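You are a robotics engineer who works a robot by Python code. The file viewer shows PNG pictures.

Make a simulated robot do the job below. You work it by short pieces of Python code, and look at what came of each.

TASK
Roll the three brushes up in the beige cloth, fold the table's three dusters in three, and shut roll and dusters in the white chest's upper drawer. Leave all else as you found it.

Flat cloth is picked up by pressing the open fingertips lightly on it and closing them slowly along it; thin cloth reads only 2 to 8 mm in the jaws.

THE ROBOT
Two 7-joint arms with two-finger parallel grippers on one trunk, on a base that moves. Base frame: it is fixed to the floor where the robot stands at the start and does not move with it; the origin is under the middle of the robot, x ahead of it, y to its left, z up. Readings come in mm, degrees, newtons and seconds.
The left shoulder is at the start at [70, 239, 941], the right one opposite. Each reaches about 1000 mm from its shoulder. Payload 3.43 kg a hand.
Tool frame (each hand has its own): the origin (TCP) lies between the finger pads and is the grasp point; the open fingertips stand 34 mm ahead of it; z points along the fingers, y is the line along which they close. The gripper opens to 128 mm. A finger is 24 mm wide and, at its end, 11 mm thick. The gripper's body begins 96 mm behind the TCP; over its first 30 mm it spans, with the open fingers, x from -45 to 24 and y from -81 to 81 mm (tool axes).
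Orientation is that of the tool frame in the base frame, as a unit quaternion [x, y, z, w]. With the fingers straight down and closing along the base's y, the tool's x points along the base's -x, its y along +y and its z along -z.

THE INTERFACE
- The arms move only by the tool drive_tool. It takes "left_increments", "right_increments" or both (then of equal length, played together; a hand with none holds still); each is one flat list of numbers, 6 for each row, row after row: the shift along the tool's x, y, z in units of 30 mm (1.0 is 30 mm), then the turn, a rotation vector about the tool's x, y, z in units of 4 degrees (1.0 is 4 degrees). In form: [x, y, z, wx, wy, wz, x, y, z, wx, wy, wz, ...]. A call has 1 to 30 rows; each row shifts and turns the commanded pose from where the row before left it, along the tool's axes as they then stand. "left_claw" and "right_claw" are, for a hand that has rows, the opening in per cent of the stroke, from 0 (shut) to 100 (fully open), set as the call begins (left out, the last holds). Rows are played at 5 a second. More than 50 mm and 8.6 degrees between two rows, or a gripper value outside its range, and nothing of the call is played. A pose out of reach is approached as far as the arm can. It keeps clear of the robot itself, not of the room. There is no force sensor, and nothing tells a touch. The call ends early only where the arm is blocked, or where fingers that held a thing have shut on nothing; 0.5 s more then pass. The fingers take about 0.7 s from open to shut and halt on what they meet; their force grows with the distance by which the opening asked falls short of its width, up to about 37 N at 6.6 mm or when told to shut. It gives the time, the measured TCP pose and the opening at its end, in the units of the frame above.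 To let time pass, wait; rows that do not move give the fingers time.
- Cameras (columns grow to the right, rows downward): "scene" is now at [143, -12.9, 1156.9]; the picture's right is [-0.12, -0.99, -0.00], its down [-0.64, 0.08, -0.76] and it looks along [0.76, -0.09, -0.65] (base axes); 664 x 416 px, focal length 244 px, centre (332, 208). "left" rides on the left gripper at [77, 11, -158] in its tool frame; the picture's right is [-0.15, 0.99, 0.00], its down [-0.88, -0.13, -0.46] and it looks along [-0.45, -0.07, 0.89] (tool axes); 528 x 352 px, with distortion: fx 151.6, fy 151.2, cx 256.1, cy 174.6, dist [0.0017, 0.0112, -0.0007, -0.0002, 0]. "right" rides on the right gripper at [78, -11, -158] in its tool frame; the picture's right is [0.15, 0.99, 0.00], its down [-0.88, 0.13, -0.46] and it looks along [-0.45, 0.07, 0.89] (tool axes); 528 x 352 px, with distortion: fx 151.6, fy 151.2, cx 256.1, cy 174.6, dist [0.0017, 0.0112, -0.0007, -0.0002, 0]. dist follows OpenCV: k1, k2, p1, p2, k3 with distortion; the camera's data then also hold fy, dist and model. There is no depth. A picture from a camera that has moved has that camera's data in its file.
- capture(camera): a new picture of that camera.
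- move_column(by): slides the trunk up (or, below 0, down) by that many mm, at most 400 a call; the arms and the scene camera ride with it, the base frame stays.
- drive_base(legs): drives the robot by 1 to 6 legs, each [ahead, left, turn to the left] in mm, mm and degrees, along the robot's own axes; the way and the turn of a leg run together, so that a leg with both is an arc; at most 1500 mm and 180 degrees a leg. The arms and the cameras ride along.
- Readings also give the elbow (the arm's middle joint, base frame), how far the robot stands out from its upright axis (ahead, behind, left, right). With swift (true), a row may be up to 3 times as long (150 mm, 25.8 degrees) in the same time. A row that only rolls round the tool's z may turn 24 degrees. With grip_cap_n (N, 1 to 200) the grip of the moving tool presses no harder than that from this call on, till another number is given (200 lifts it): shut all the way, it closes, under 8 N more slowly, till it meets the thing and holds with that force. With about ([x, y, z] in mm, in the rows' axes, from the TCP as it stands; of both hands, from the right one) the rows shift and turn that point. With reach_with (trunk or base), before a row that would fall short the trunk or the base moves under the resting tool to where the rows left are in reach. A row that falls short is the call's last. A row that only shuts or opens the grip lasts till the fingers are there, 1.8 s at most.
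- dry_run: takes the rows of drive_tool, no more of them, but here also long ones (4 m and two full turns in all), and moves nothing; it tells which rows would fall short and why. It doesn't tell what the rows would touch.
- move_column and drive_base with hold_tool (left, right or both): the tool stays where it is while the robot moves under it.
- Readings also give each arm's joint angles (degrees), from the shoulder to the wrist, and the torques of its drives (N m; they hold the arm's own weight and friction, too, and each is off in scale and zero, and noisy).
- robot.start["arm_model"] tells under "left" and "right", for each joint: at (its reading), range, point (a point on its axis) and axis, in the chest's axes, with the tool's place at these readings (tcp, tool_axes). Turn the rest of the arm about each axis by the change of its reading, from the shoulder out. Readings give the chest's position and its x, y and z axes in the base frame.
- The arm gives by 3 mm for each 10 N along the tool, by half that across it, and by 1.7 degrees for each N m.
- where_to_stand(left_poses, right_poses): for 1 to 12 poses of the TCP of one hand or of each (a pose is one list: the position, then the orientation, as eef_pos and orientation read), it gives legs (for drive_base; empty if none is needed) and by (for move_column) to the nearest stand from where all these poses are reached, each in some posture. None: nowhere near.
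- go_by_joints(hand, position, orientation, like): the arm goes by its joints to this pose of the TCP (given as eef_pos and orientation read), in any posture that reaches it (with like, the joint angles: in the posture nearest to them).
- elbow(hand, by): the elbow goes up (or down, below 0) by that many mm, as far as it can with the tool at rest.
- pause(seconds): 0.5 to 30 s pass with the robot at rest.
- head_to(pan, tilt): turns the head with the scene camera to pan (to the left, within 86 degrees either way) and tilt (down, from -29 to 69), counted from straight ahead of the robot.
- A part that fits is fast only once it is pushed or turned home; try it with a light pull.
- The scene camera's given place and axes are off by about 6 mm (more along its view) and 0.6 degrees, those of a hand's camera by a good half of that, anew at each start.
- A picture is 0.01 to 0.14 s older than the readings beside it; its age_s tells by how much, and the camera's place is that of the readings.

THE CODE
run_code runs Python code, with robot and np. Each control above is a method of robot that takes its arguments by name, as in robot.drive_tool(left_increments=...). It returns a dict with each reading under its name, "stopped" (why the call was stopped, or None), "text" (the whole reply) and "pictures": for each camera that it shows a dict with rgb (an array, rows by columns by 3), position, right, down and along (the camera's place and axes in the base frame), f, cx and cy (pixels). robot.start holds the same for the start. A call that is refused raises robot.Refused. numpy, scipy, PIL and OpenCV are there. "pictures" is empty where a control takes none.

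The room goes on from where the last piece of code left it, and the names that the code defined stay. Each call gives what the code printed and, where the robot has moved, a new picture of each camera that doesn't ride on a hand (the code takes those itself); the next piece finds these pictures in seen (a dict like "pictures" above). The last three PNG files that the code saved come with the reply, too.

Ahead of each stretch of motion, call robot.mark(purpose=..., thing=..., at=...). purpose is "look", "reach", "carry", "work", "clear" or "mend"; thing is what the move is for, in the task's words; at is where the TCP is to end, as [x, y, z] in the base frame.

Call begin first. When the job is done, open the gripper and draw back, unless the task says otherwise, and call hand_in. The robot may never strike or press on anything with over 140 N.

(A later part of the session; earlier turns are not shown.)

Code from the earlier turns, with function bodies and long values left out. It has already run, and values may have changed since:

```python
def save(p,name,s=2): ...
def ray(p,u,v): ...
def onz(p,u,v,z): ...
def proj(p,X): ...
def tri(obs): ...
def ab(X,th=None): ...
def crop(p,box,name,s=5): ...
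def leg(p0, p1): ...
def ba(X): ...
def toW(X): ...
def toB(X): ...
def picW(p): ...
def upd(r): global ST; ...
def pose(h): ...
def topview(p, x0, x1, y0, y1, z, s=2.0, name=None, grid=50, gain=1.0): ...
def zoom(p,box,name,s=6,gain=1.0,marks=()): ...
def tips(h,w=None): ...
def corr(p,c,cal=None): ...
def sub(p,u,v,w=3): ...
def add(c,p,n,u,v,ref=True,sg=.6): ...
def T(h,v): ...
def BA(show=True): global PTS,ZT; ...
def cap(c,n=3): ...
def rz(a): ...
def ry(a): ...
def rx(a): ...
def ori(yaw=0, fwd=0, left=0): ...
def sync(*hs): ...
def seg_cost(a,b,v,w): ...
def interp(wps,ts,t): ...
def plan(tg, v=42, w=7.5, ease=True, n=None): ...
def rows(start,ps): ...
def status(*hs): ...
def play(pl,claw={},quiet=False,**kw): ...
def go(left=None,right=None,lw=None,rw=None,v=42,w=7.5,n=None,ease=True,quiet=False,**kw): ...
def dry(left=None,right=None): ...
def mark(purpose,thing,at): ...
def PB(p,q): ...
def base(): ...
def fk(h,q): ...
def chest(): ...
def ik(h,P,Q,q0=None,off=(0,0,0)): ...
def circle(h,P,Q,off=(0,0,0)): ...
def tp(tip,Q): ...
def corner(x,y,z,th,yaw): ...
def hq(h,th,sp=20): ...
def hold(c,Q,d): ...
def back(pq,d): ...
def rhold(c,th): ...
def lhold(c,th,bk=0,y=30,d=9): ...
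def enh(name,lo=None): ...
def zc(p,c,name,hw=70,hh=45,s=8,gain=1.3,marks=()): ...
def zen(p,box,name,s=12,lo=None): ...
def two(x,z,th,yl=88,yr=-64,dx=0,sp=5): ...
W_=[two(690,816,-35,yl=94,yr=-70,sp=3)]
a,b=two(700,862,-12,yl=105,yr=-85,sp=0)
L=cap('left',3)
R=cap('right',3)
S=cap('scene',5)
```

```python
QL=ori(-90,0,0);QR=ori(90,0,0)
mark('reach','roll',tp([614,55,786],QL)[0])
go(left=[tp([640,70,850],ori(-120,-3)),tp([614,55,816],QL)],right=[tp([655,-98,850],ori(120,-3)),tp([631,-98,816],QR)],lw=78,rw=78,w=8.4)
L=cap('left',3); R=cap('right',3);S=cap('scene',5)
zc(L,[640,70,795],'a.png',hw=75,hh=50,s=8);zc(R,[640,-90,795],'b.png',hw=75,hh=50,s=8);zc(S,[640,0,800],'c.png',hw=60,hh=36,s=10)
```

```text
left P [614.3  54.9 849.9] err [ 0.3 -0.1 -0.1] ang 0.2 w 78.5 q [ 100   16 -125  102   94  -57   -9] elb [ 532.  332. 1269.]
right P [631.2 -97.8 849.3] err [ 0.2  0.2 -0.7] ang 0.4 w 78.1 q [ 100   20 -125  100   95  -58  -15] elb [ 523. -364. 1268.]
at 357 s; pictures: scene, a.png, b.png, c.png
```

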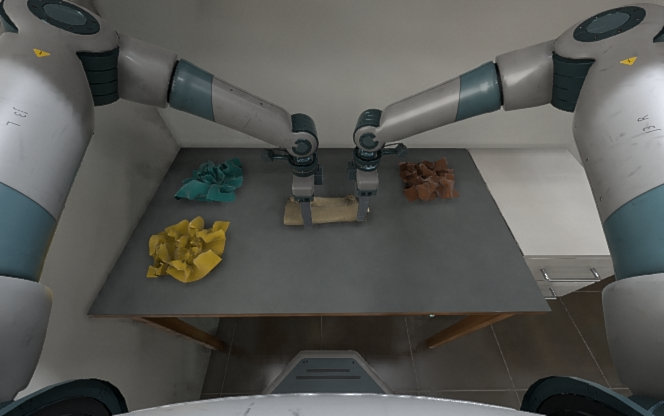

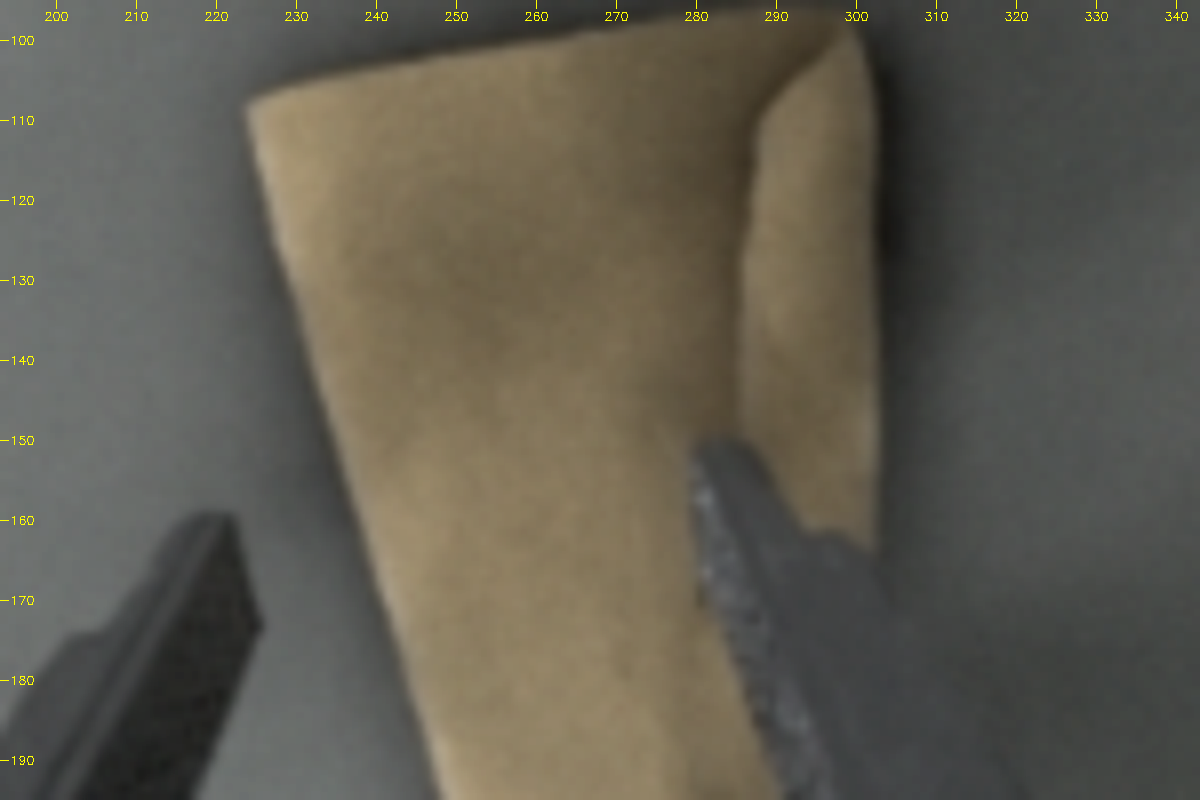

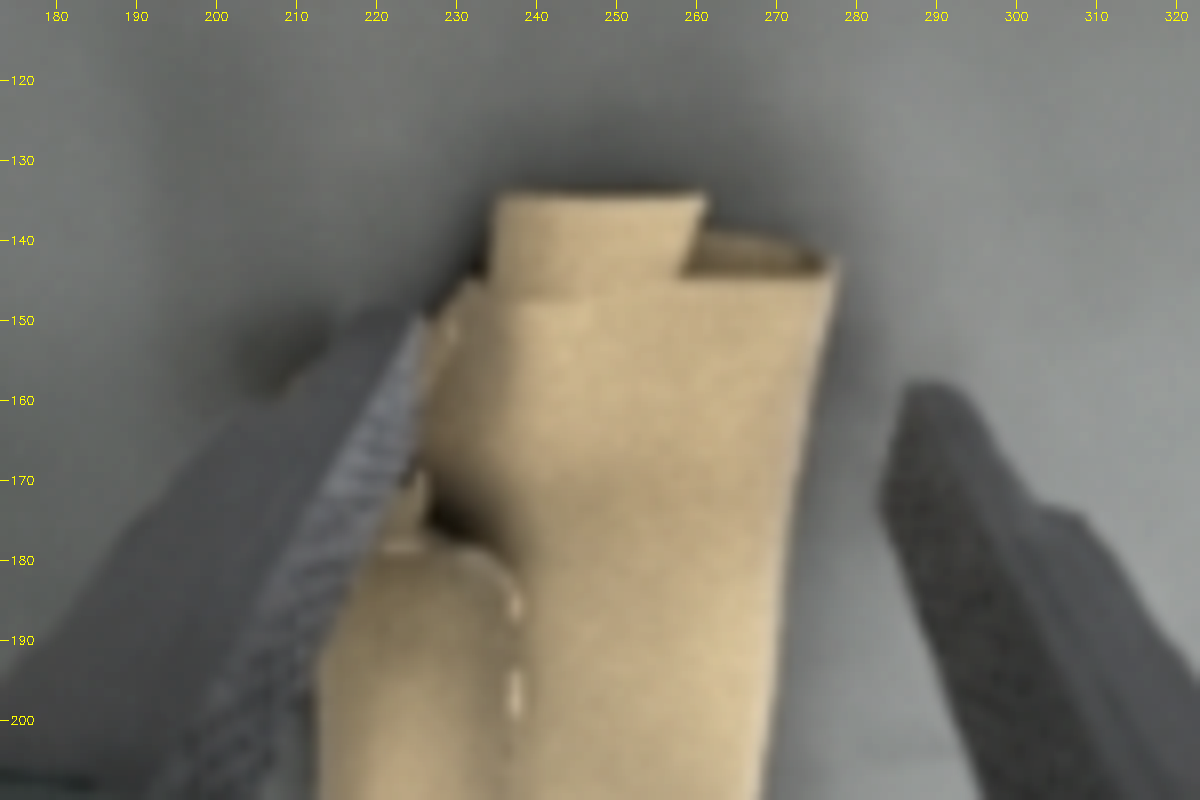

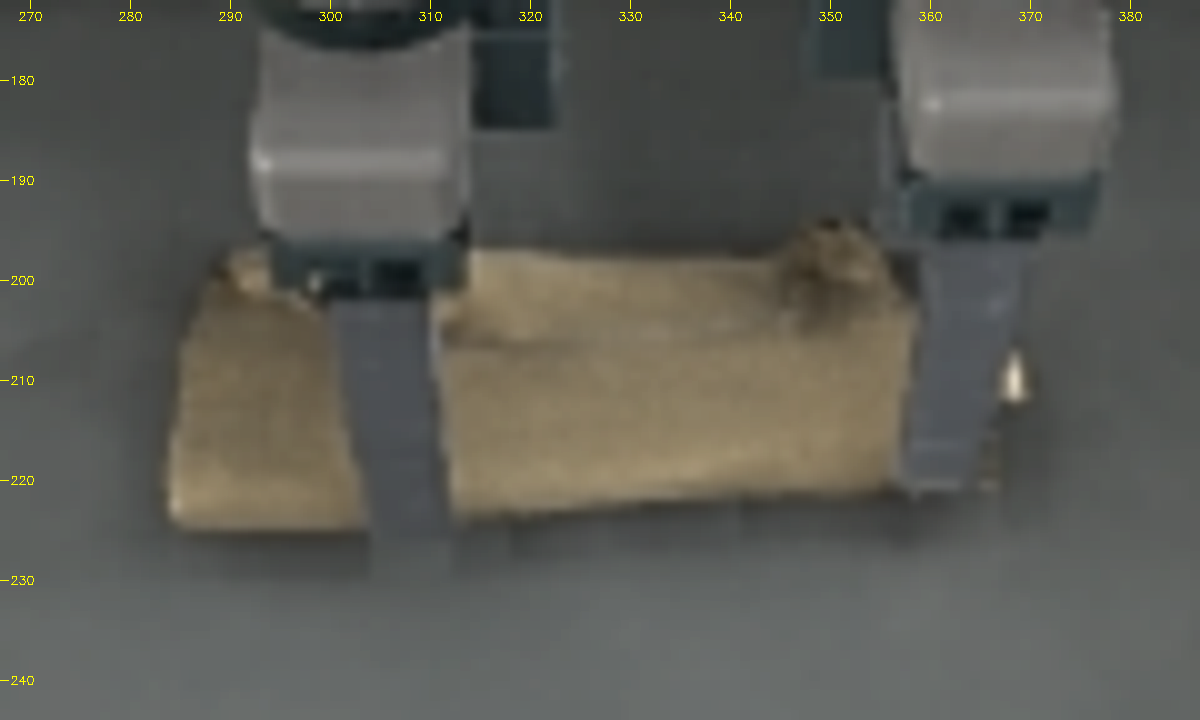

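```python
for z in (788,795):print(z,'hem edge',onz(L,286,140,z),onz(L,286,150,z),'near',onz(L,237,155,z),'| R far',onz(R,234,145,z),'near',onz(R,276,150,z),'cone',onz(R,226,172,z))
topview(L,560,720,0,160,793,s=5,name='a.png',gain=1.4);topview(R,560,720,-160,0,793,s=5,name='b.png');None
```

```text
788 hem edge [667.6  72.6 788. ] [666.7  57.2 788. ] near [590.9  60.5 788. ] | R far [ 663.7 -108.2  788. ] near [ 602.6 -109.5  788. ] cone [672.6 -63.5 788. ]
795 hem edge [666.5  74.6 795. ] [665.6  59.6 795. ] near [592.2  62.9 795. ] | R far [ 663.  -110.4  795. ] near [ 603.9 -111.6  795. ] cone [671.6 -67.  795. ]
at 357 s; pictures: a.png, b.png
```

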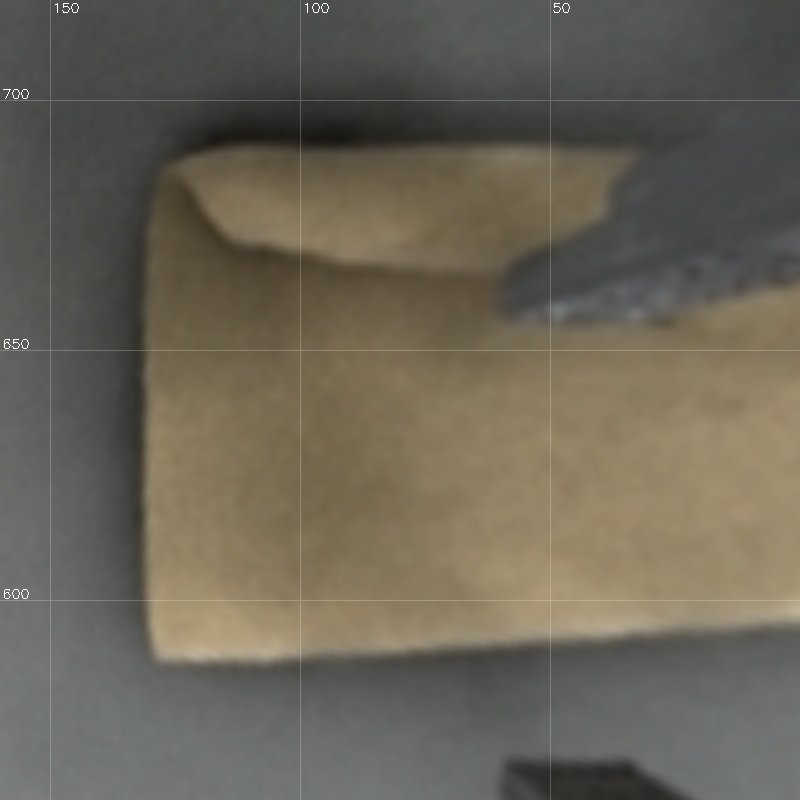

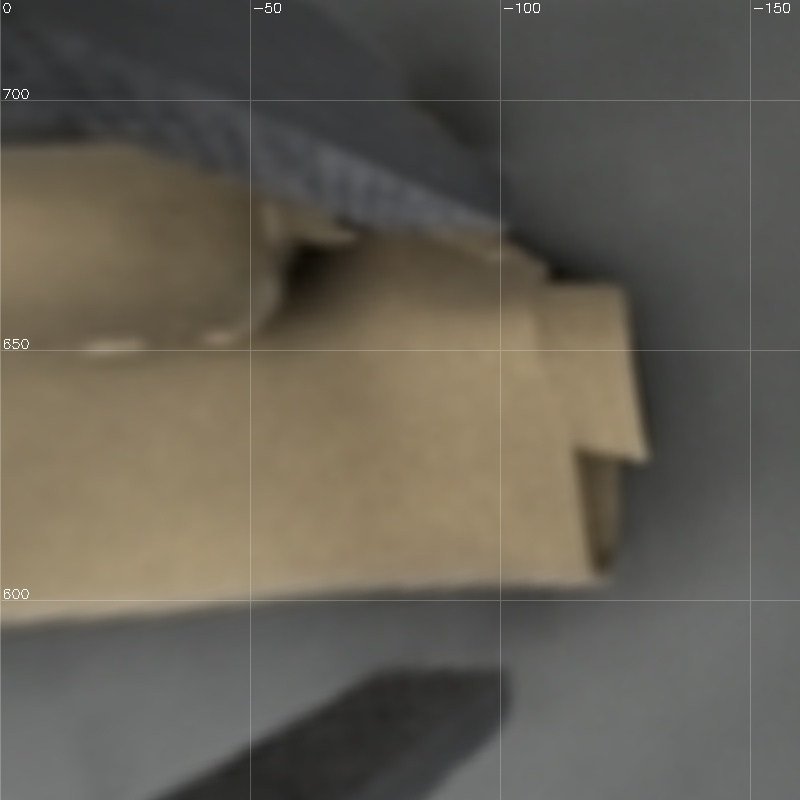

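```python
go(left=[tp([614,58,785],QL)],right=[tp([631,-94,784],QR)],v=16)
mark('carry','roll',tp([800,58,786],QL)[0])
go(left=[tp([620,58,785],QL)],right=[tp([632,-94,784],QR)],lw=40,rw=40,n=4,grip_cap_n=8)
L=cap('left',3); R=cap('right',3);S=cap('scene',5)
zc(L,[640,70,795],'a.png',hw=75,hh=50,s=8);zc(R,[640,-90,795],'b.png',hw=75,hh=50,s=8);zc(S,[640,0,800],'c.png',hw=60,hh=36,s=10)
```

```text
left P [614.5  57.7 820.3] err [ 0.5 -0.3  1.3] ang 0.3 w 78.5 q [  98   16 -126  100   92  -55   -8] elb [ 536.  327. 1251.]
right P [631.2 -93.8 817.8] err [ 0.2  0.2 -0.2] ang 0.4 w 78.1 q [  97   19 -126   98   93  -56  -14] elb [ 528. -356. 1245.]
left P [620.6  58.2 819.3] err [0.6 0.2 0.3] ang 0.3 w 58.3 q [  98   16 -126   99   92  -55  -10] elb [ 536.  327. 1248.]
right P [632.1 -93.6 817.8] err [ 0.1  0.4 -0.2] ang 0.2 w 60.4 q [  97   19 -126   98   92  -56  -14] elb [ 528. -356. 1245.]
at 360 s; pictures: scene, a.png, b.png, c.png
```

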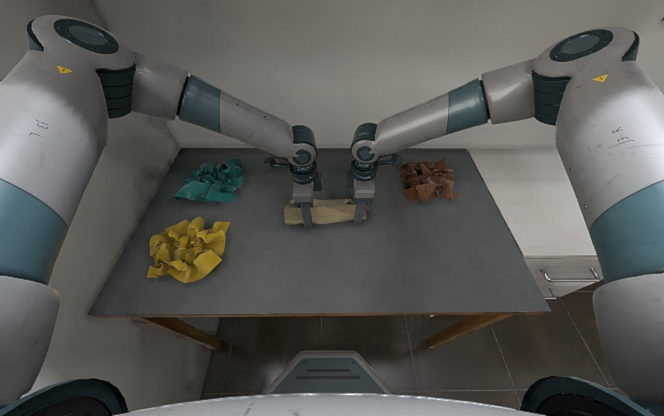

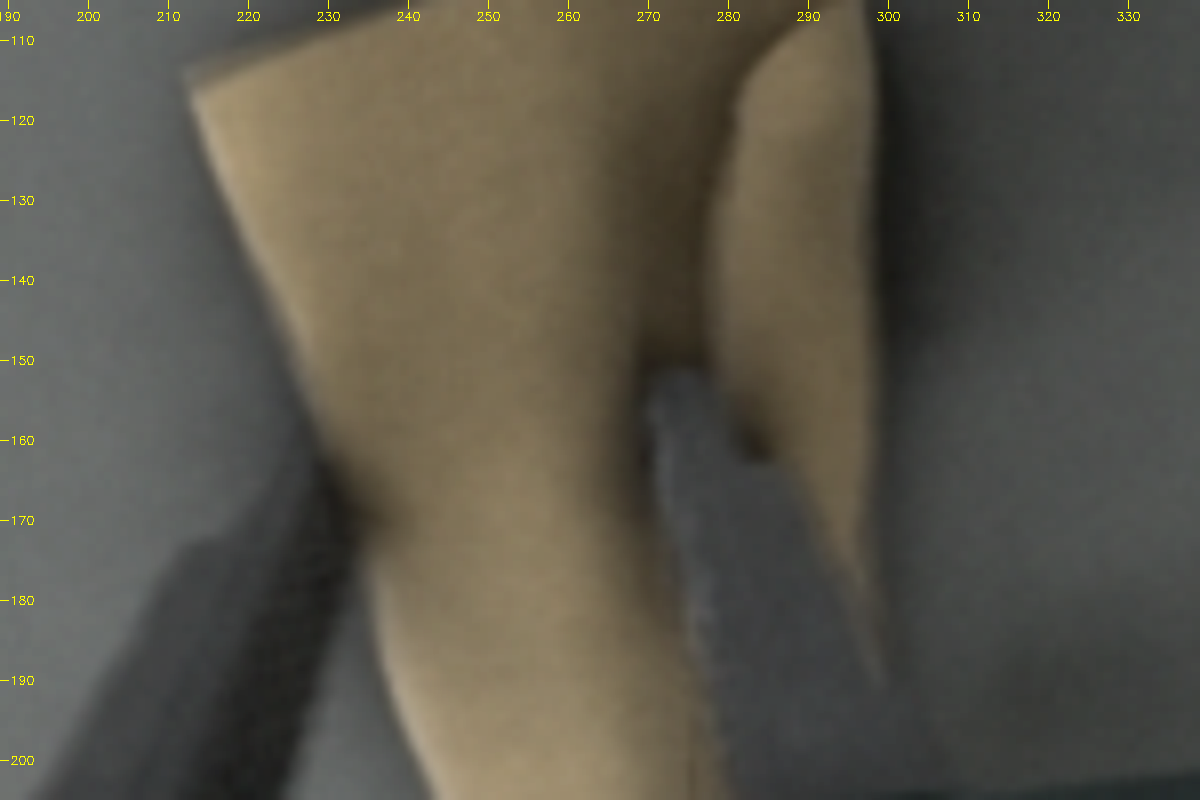

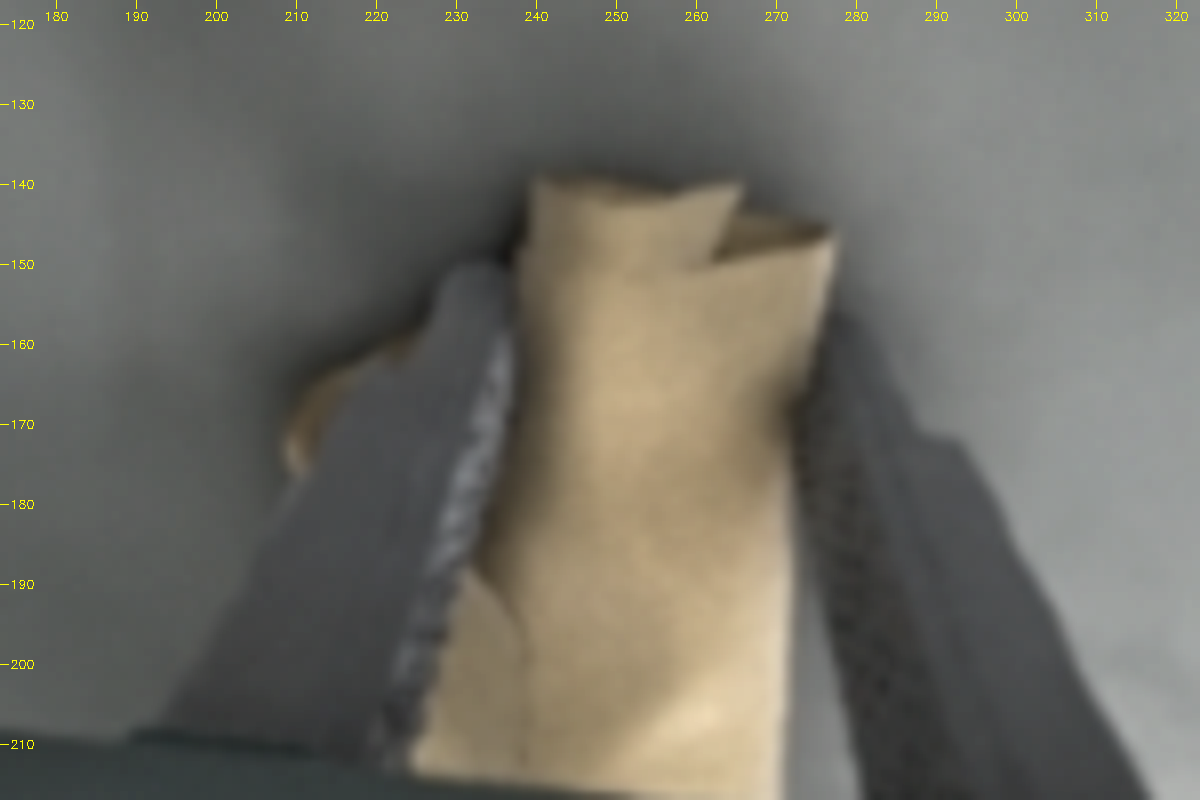

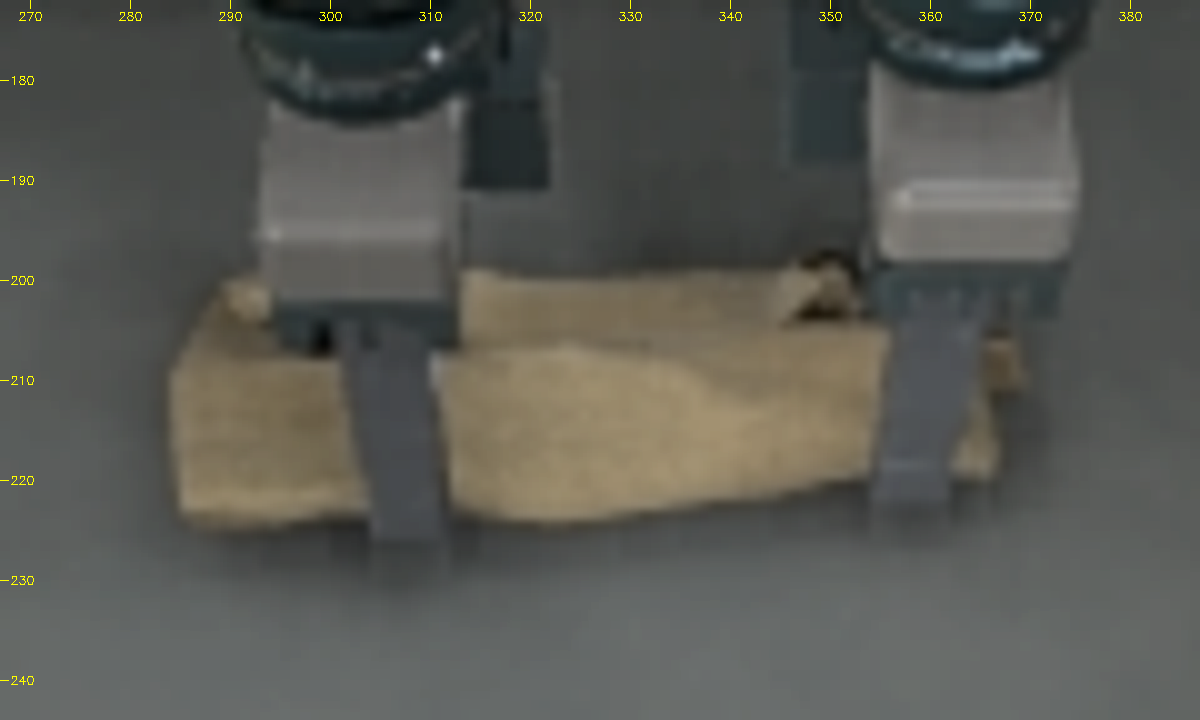

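```python
go(left=[tp([630,58,820],QL),tp([655,58,858],QL)],right=[tp([640,-94,819],QR),tp([662,-94,857],QR)],v=20)
L=cap('left',3); R=cap('right',3);S=cap('scene',5)
zc(L,[675,70,850],'a.png',hw=75,hh=50,s=8);zc(R,[675,-90,850],'b.png',hw=75,hh=50,s=8);zc(S,[670,0,840],'c.png',hw=60,hh=36,s=10)
```

```text
STOPPED stopped in row 4 (left hand): the held thing left the tool; the commanded pose is now the measured one
left P [639.3  57.7 867.4] err [-15.7  -0.3 -24.6] ang 0.3 w 40.9 q [ 101   17 -124   98   98  -59  -14] elb [ 532.  332. 1276.]
right P [648.3 -93.5 865.9] err [-13.7   0.5 -25.1] ang 0.4 w 40.2 q [ 101   20 -124   97   98  -60  -18] elb [ 524. -361. 1273.]
Traceback (most recent call last):
  File "code138", line 1, in <module>
    go(left=[tp([630,58,820],QL),tp([655,58,858],QL)],right=[tp([640,-94,819],QR),tp([662,-94,857],QR)],v=20)
    ~~^^^^^^^^^^^^^^^^^^^^^^^^^^^^^^^^^^^^^^^^^^^^^^^^^^^^^^^^^^^^^^^^^^^^^^^^^^^^^^^^^^^^^^^^^^^^^^^^^^^^^^^
  File "code12", line 63, in go
    return play(plan(tg,v,w,ease,n),cl,quiet,**kw)
  File "code12", line 53, in play
    print('STOPPED',r['stopped']);status(*pl);sync(*pl);raise RuntimeError('stopped')
                                                        ^^^^^^^^^^^^^^^^^^^^^^^^^^^^^
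RuntimeError: stopped
at 362 s; pictures: scene
```

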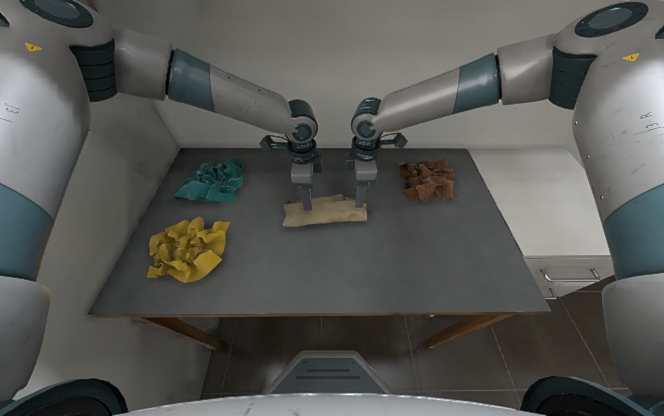

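```python
L=cap('left',4); R=cap('right',4);S=cap('scene',6)
zc(L,[640,70,800],'a.png',hw=75,hh=55,s=8);zc(R,[640,-80,800],'b.png',hw=75,hh=55,s=8);zc(S,[640,0,800],'c.png',hw=60,hh=36,s=10)
```

```text
at 362 s; pictures: a.png, b.png, c.png
```

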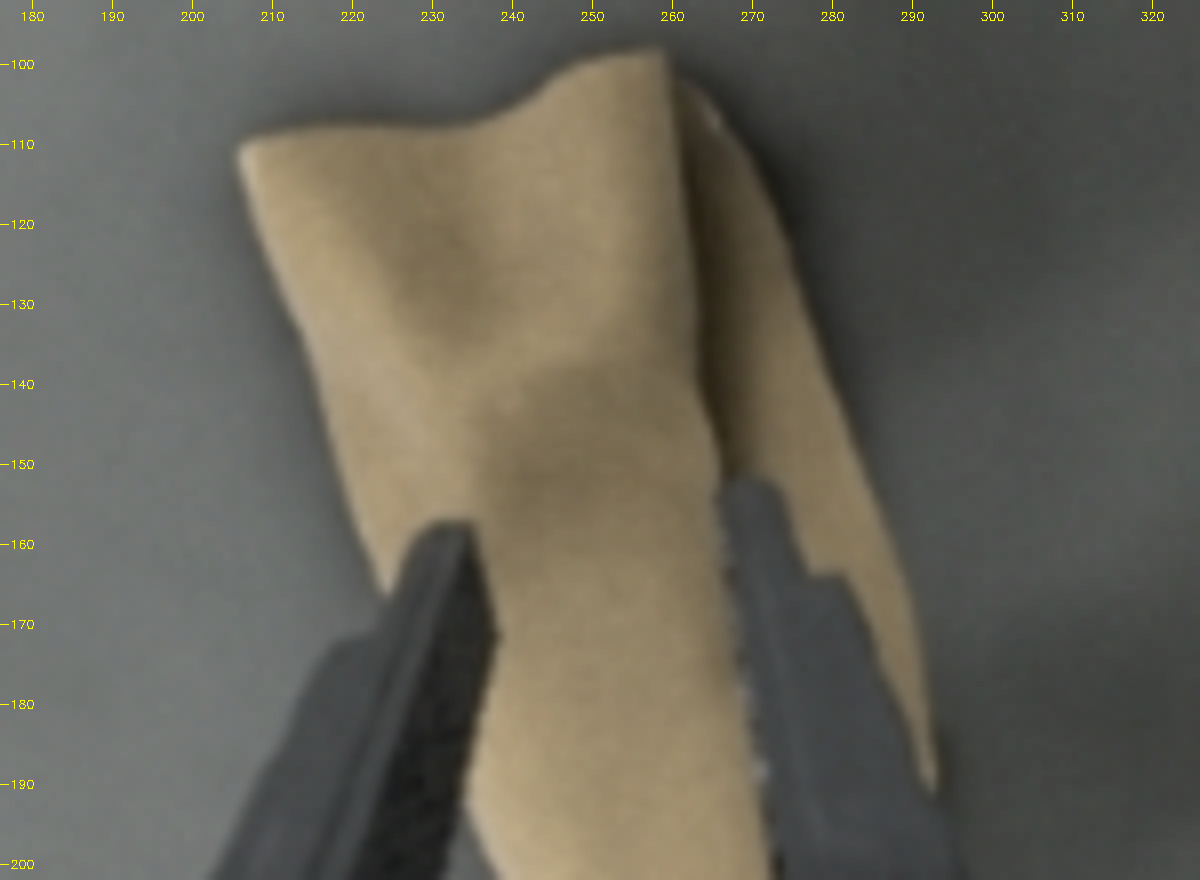

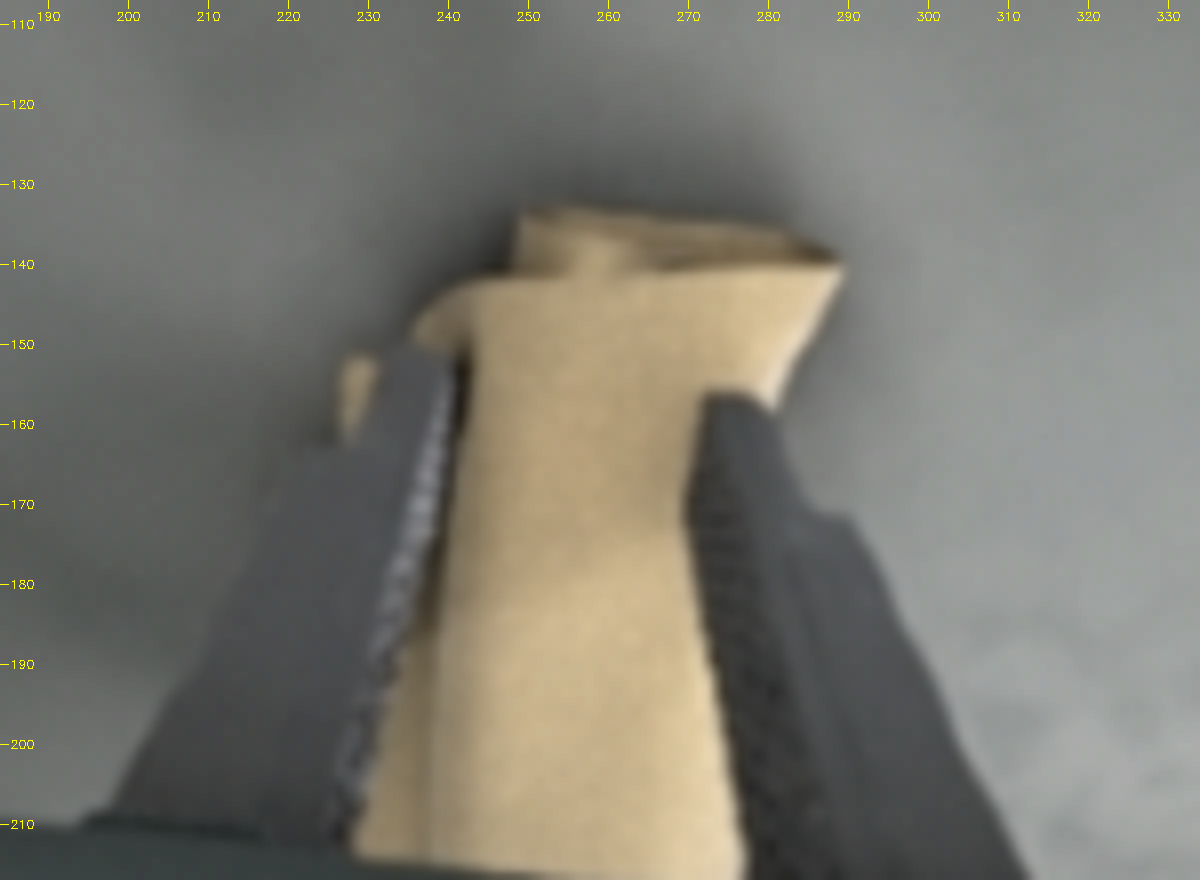

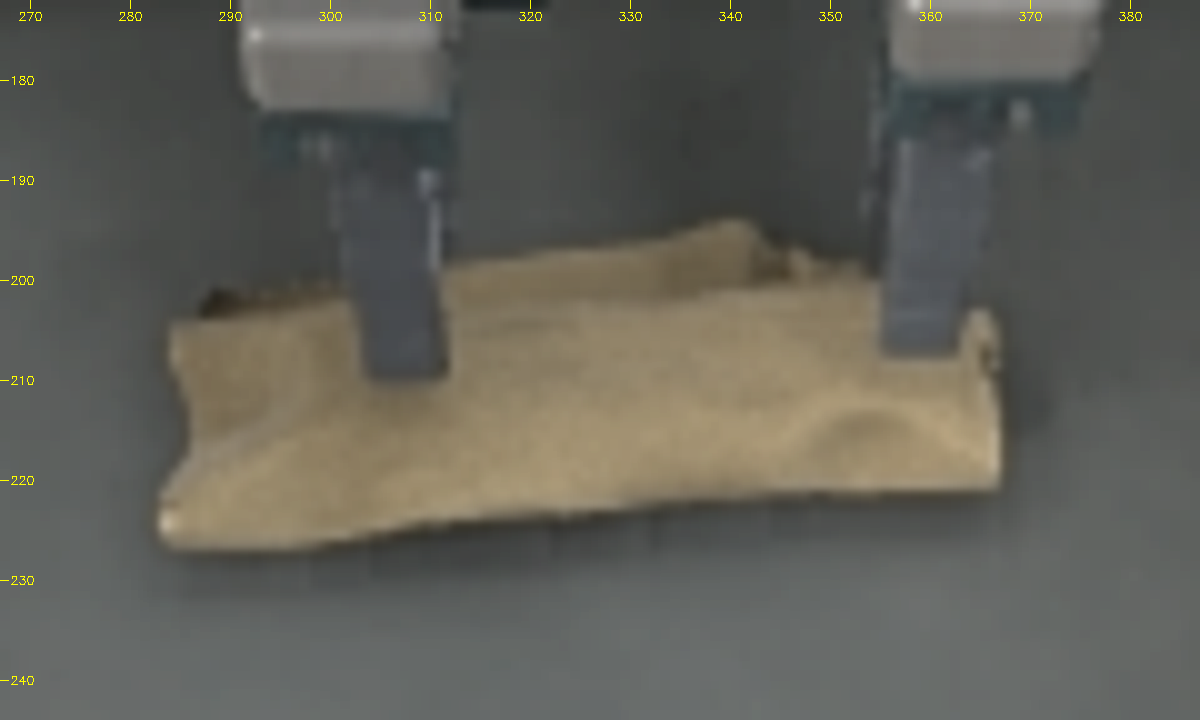

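```python
topview(L,560,720,0,160,800,s=4,name='b.png',gain=1.4)
mark('mend','roll',tp([622,3,783],QL)[0])
go(left=[tp([630,40,838],QL),tp([622,3,830],QL)],right=[tp([660,-130,870],QR),tp([740,-330,950],ori(130,0))],lw=84,rw=40,w=8.4)
L=cap('left',4); R=cap('right',4);S=cap('scene',6)
topview(L,560,720,-60,160,797,s=4,name='a.png',gain=1.4);zc(S,[640,0,800],'c.png',hw=60,hh=36,s=10)
```

```text
left P [621.7   2.4 864. ] err [-0.3 -0.6  0. ] ang 0.1 w 83.7 q [ 100   11 -122   97   98  -59   -9] elb [ 541.  288. 1270.]
right P [ 739.3 -330.9  984.3] err [-0.7 -0.9  0.3] ang 0.3 w 40.2 q [ 107   40 -118   82  106  -76  -94] elb [ 451. -496. 1300.]
at 364 s; pictures: scene, b.png, a.png, c.png
```

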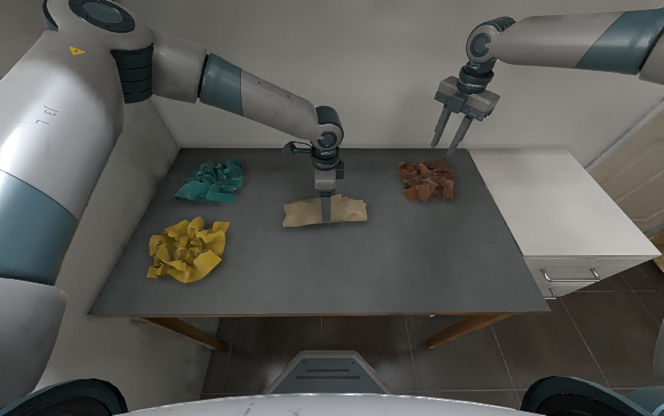

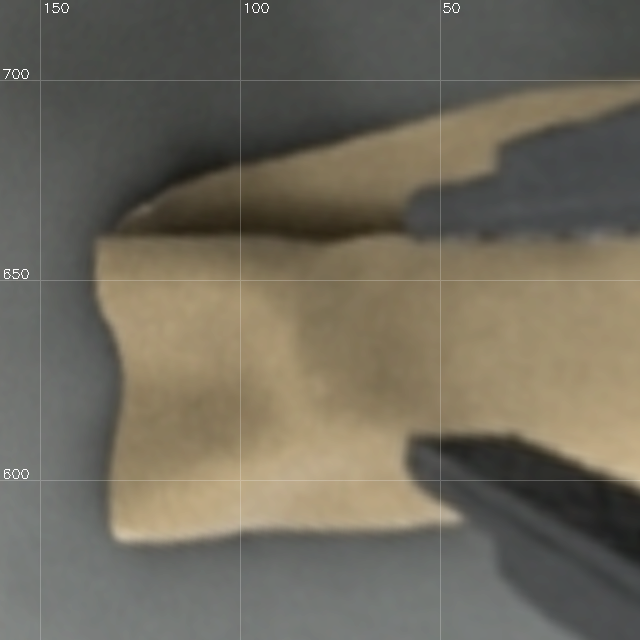

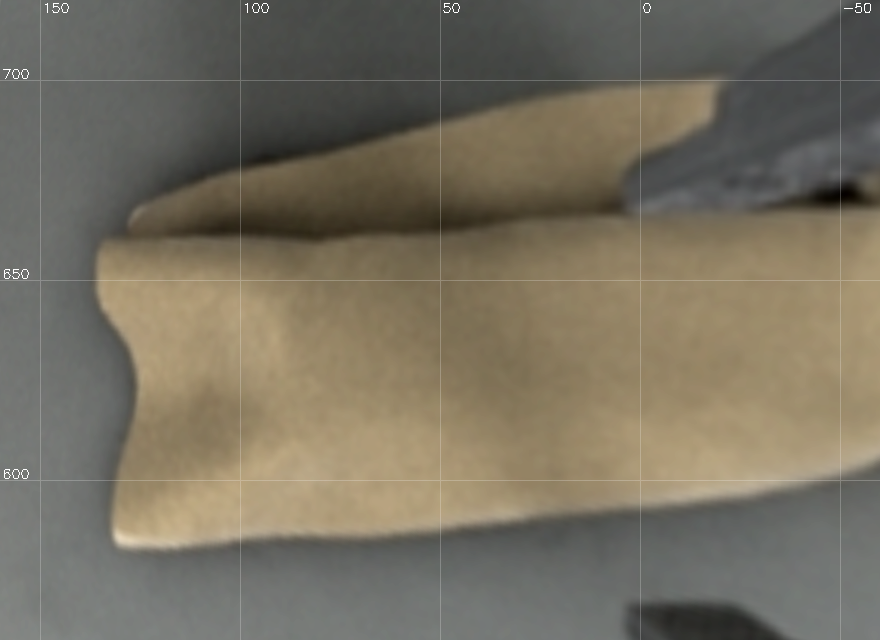

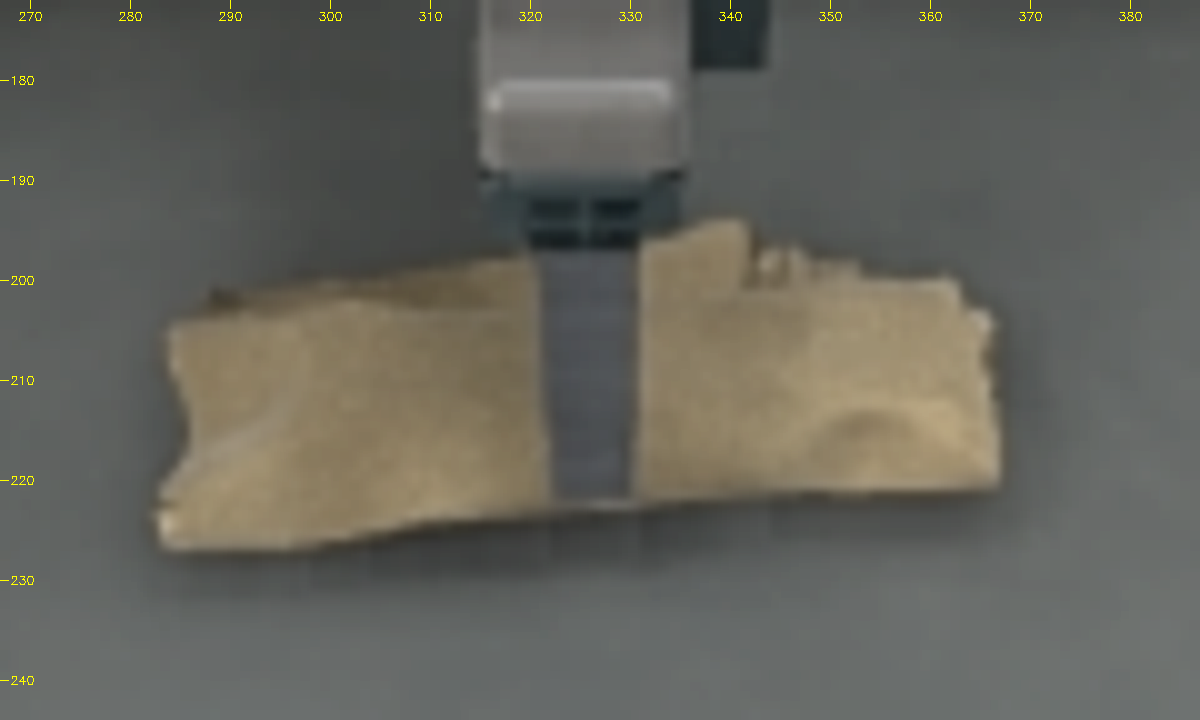

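```python
go(left=[tp([626,3,782.5],QL)],v=20)
mark('carry','roll',tp([800,3,786],QL)[0])
go(left=[tp([630,3,782.5],QL)],lw=0,n=5,grip_cap_n=12)
go(left=[tp([630,3,795],QL)],n=6)
L=cap('left',4);S=cap('scene',6)
zc(L,[640,50,800],'a.png',hw=75,hh=65,s=7);zc(S,[640,0,800],'c.png',hw=60,hh=36,s=10)
```

```text
left P [625.8   2.6 816.9] err [-0.2 -0.4  0.4] ang 0.2 w 83.7 q [  96    9 -124   94   95  -56   -9] elb [ 544.  278. 1239.]
left P [629.1   3.3 816.5] err [-0.9  0.3  0. ] ang 0.3 w 34.6 q [  96    9 -124   92   95  -57  -10] elb [ 545.  277. 1236.]
left P [629.6   3.3 828.2] err [-0.4  0.3 -0.8] ang 0.4 w 34.5 q [  97   10 -123   93   96  -58  -10] elb [ 543.  280. 1244.]
at 374 s; pictures: scene, a.png, c.png
```

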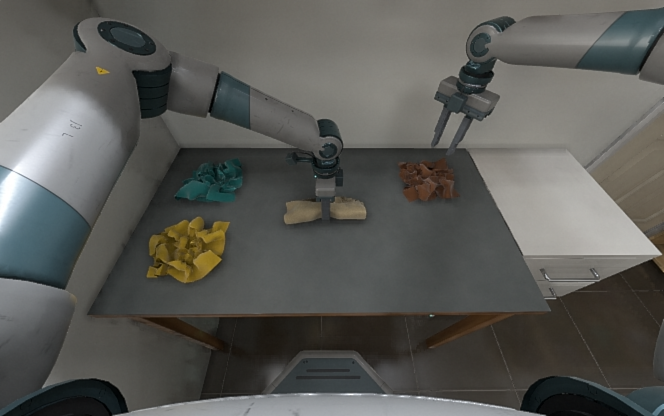

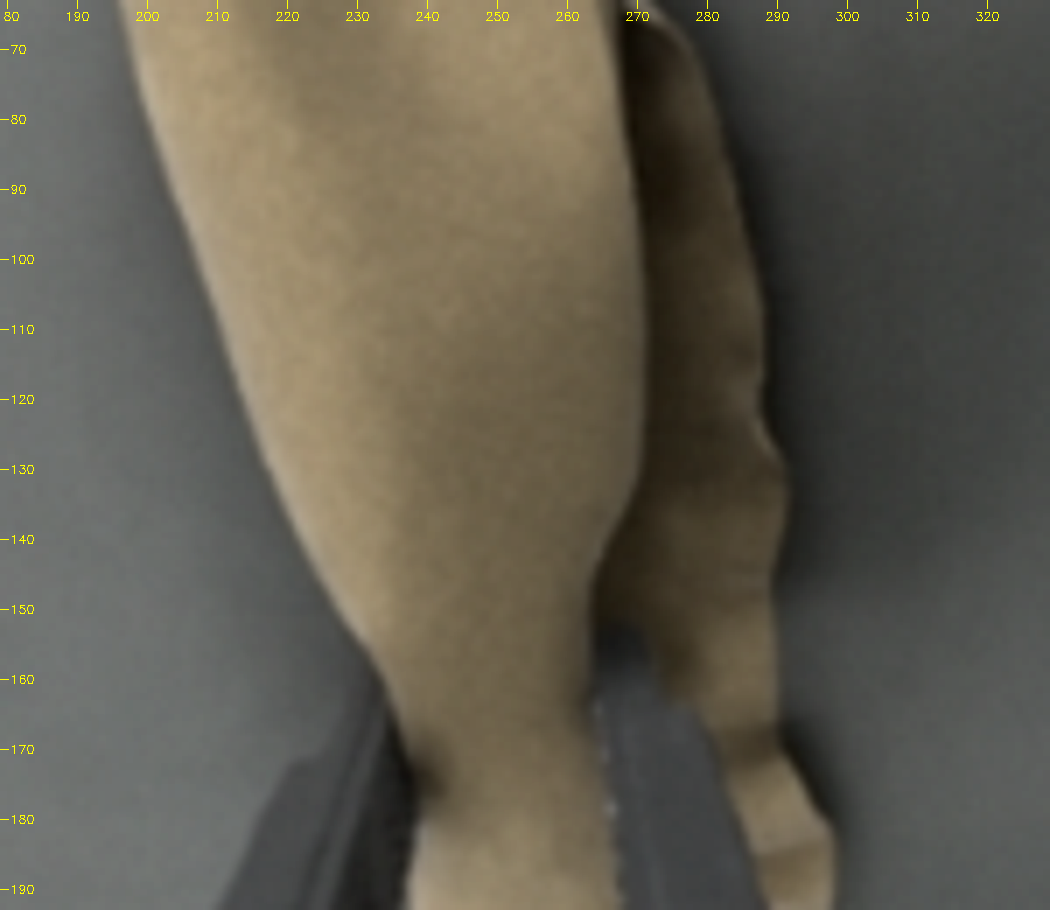

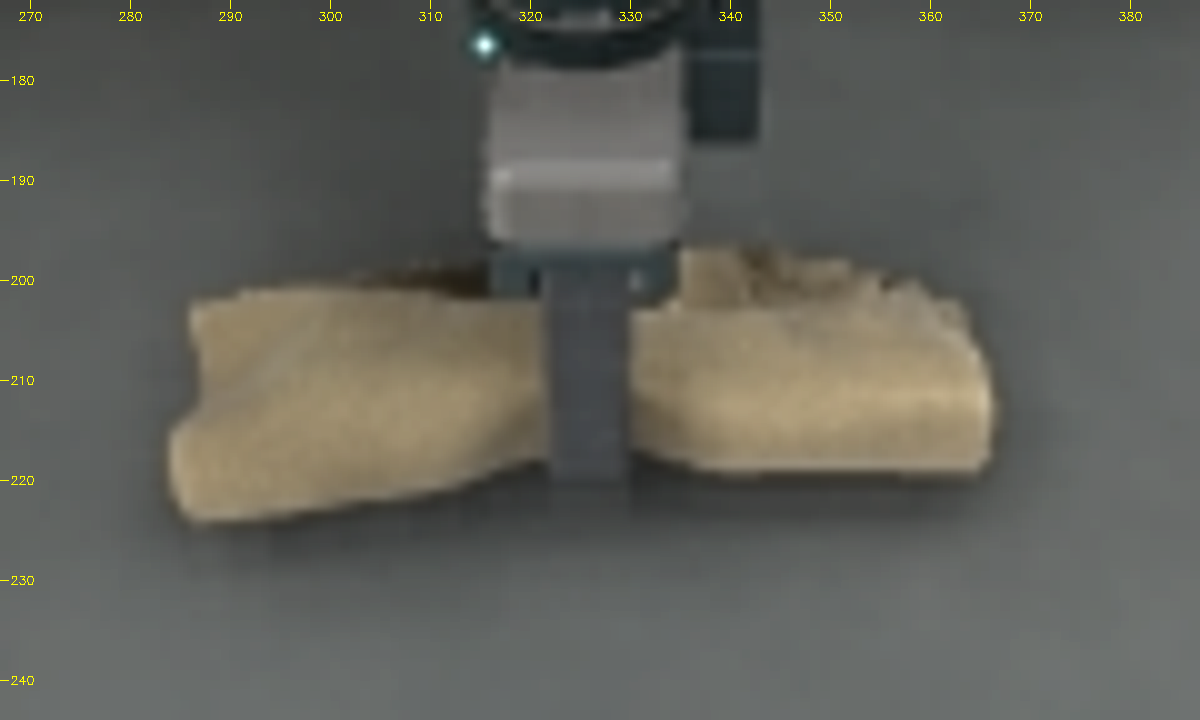

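```python
go(left=[tp([640,3,822],QL),tp([665,3,846],QL)],v=16)
L=cap('left',4);S=cap('scene',6);R=cap('right',4)
zc(L,[675,50,840],'a.png',hw=75,hh=75,s=6);zc(S,[670,0,840],'c.png',hw=60,hh=36,s=10);save(R,'b.png')
```

```text
STOPPED stopped in row 5 (left hand): the held thing left the tool; the commanded pose is now the measured one
left P [659.4   3.8 874. ] err [-5.6  0.8 -6. ] ang 0.2 w 10.8 q [  99   10 -120   89  101  -62  -16] elb [ 541.  284. 1266.]
Traceback (most recent call last):
  File "code142", line 1, in <module>
    go(left=[tp([640,3,822],QL),tp([665,3,846],QL)],v=16)
    ~~^^^^^^^^^^^^^^^^^^^^^^^^^^^^^^^^^^^^^^^^^^^^^^^^^^^
  File "code12", line 63, in go
    return play(plan(tg,v,w,ease,n),cl,quiet,**kw)
  File "code12", line 53, in play
    print('STOPPED',r['stopped']);status(*pl);sync(*pl);raise RuntimeError('stopped')
                                                        ^^^^^^^^^^^^^^^^^^^^^^^^^^^^^
RuntimeError: stopped
at 376 s; pictures: scene
```

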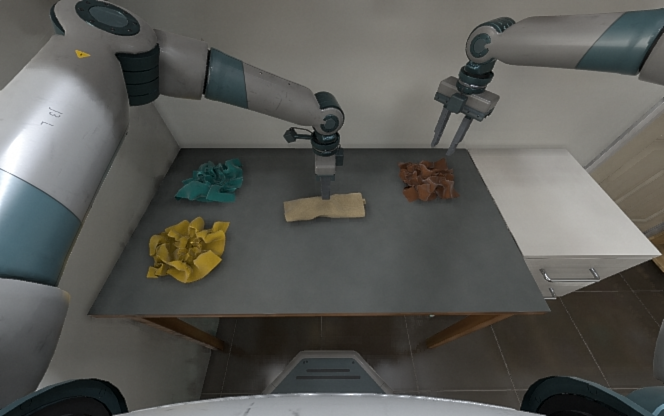

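```python
L=cap('left',4);S=cap('scene',6);R=cap('right',4);status()
zc(L,[645,50,800],'a.png',hw=75,hh=75,s=6);zc(S,[650,0,800],'c.png',hw=60,hh=36,s=10);save(R,'b.png')
```

```text
left P [659.4   3.8 874. ] err [0. 0. 0.] ang 0.0 w 10.8 q [  99   10 -120   89  101  -62  -16] elb [ 541.  284. 1266.]
right P [ 739.5 -330.8  983.9] err [-0.5 -0.8 -0.1] ang 0.3 w 40.2 q [ 107   40 -118   82  106  -75  -94] elb [ 451. -496. 1300.]
at 376 s; pictures: a.png, c.png, b.png
```

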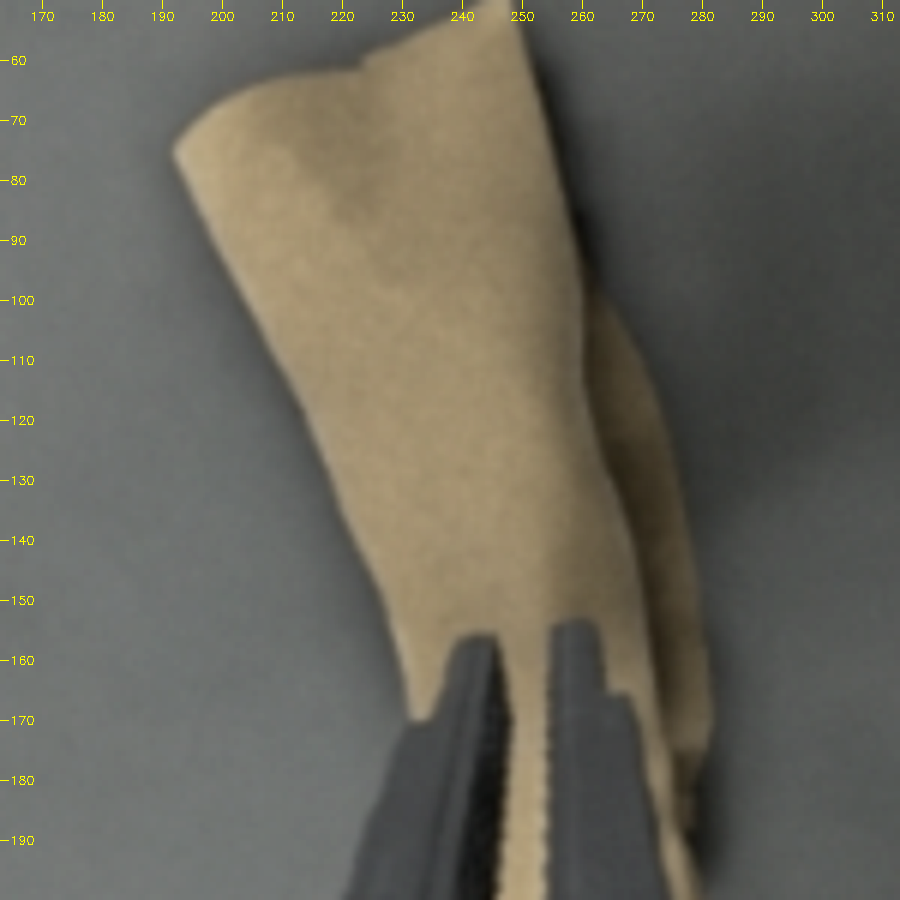

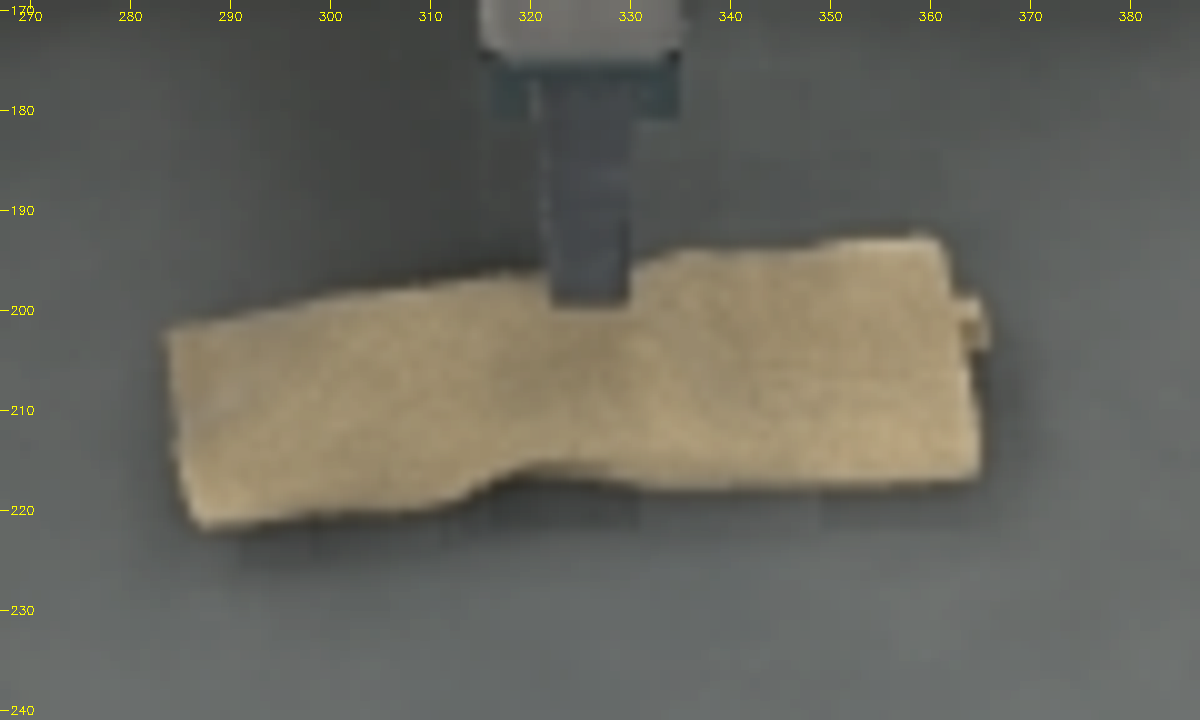

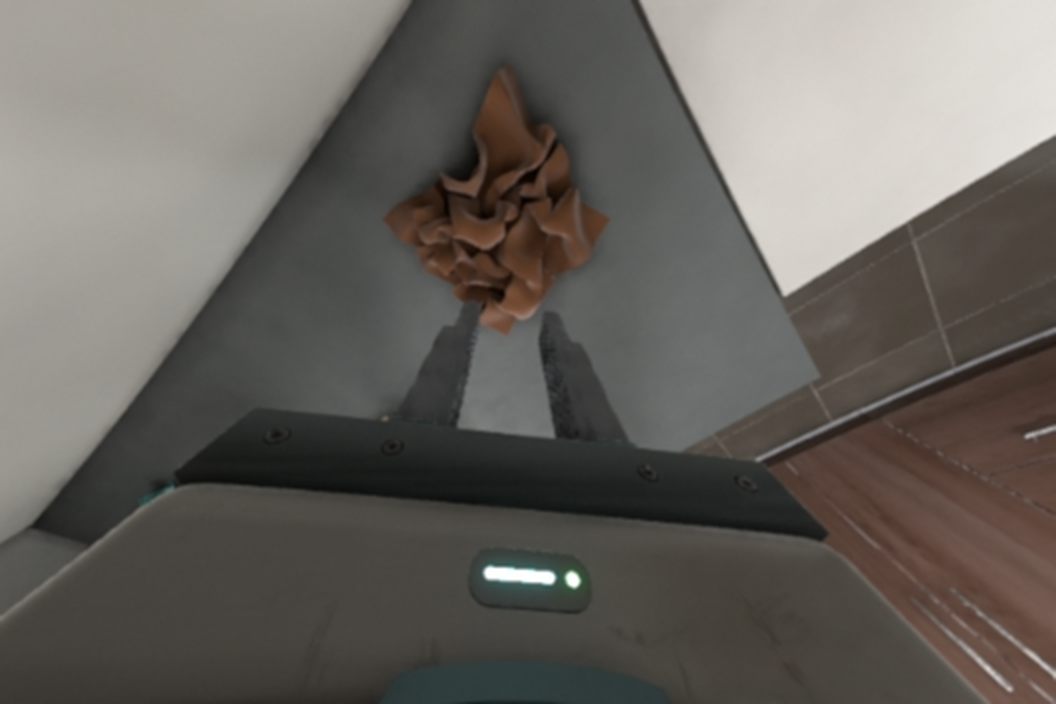

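```python
topview(S,560,760,-170,170,797,s=3,name='c.png',gain=1.2)
mark('mend','roll',tp([635,112,783],QL)[0])
go(left=[tp([635,108,835],QL)],right=[tp([655,-108,835],QR)],lw=90,rw=90,w=8.4)
L=cap('left',4); R=cap('right',4)
zc(L,[640,110,795],'a.png',hw=70,hh=55,s=8);zc(R,[655,-105,795],'b.png',hw=70,hh=55,s=8)
```

```text
left P [635.4 108.  869.5] err [ 0.4 -0.   0.5] ang 0.3 w 90.0 q [ 102   23 -124  101   96  -59  -16] elb [ 518.  378. 1278.]
right P [ 654.9 -107.8  868.5] err [-0.1  0.2 -0.5] ang 0.4 w 90.1 q [ 101   21 -123   97   98  -60  -20] elb [ 520. -372. 1271.]
at 379 s; pictures: scene, c.png, a.png, b.png
```

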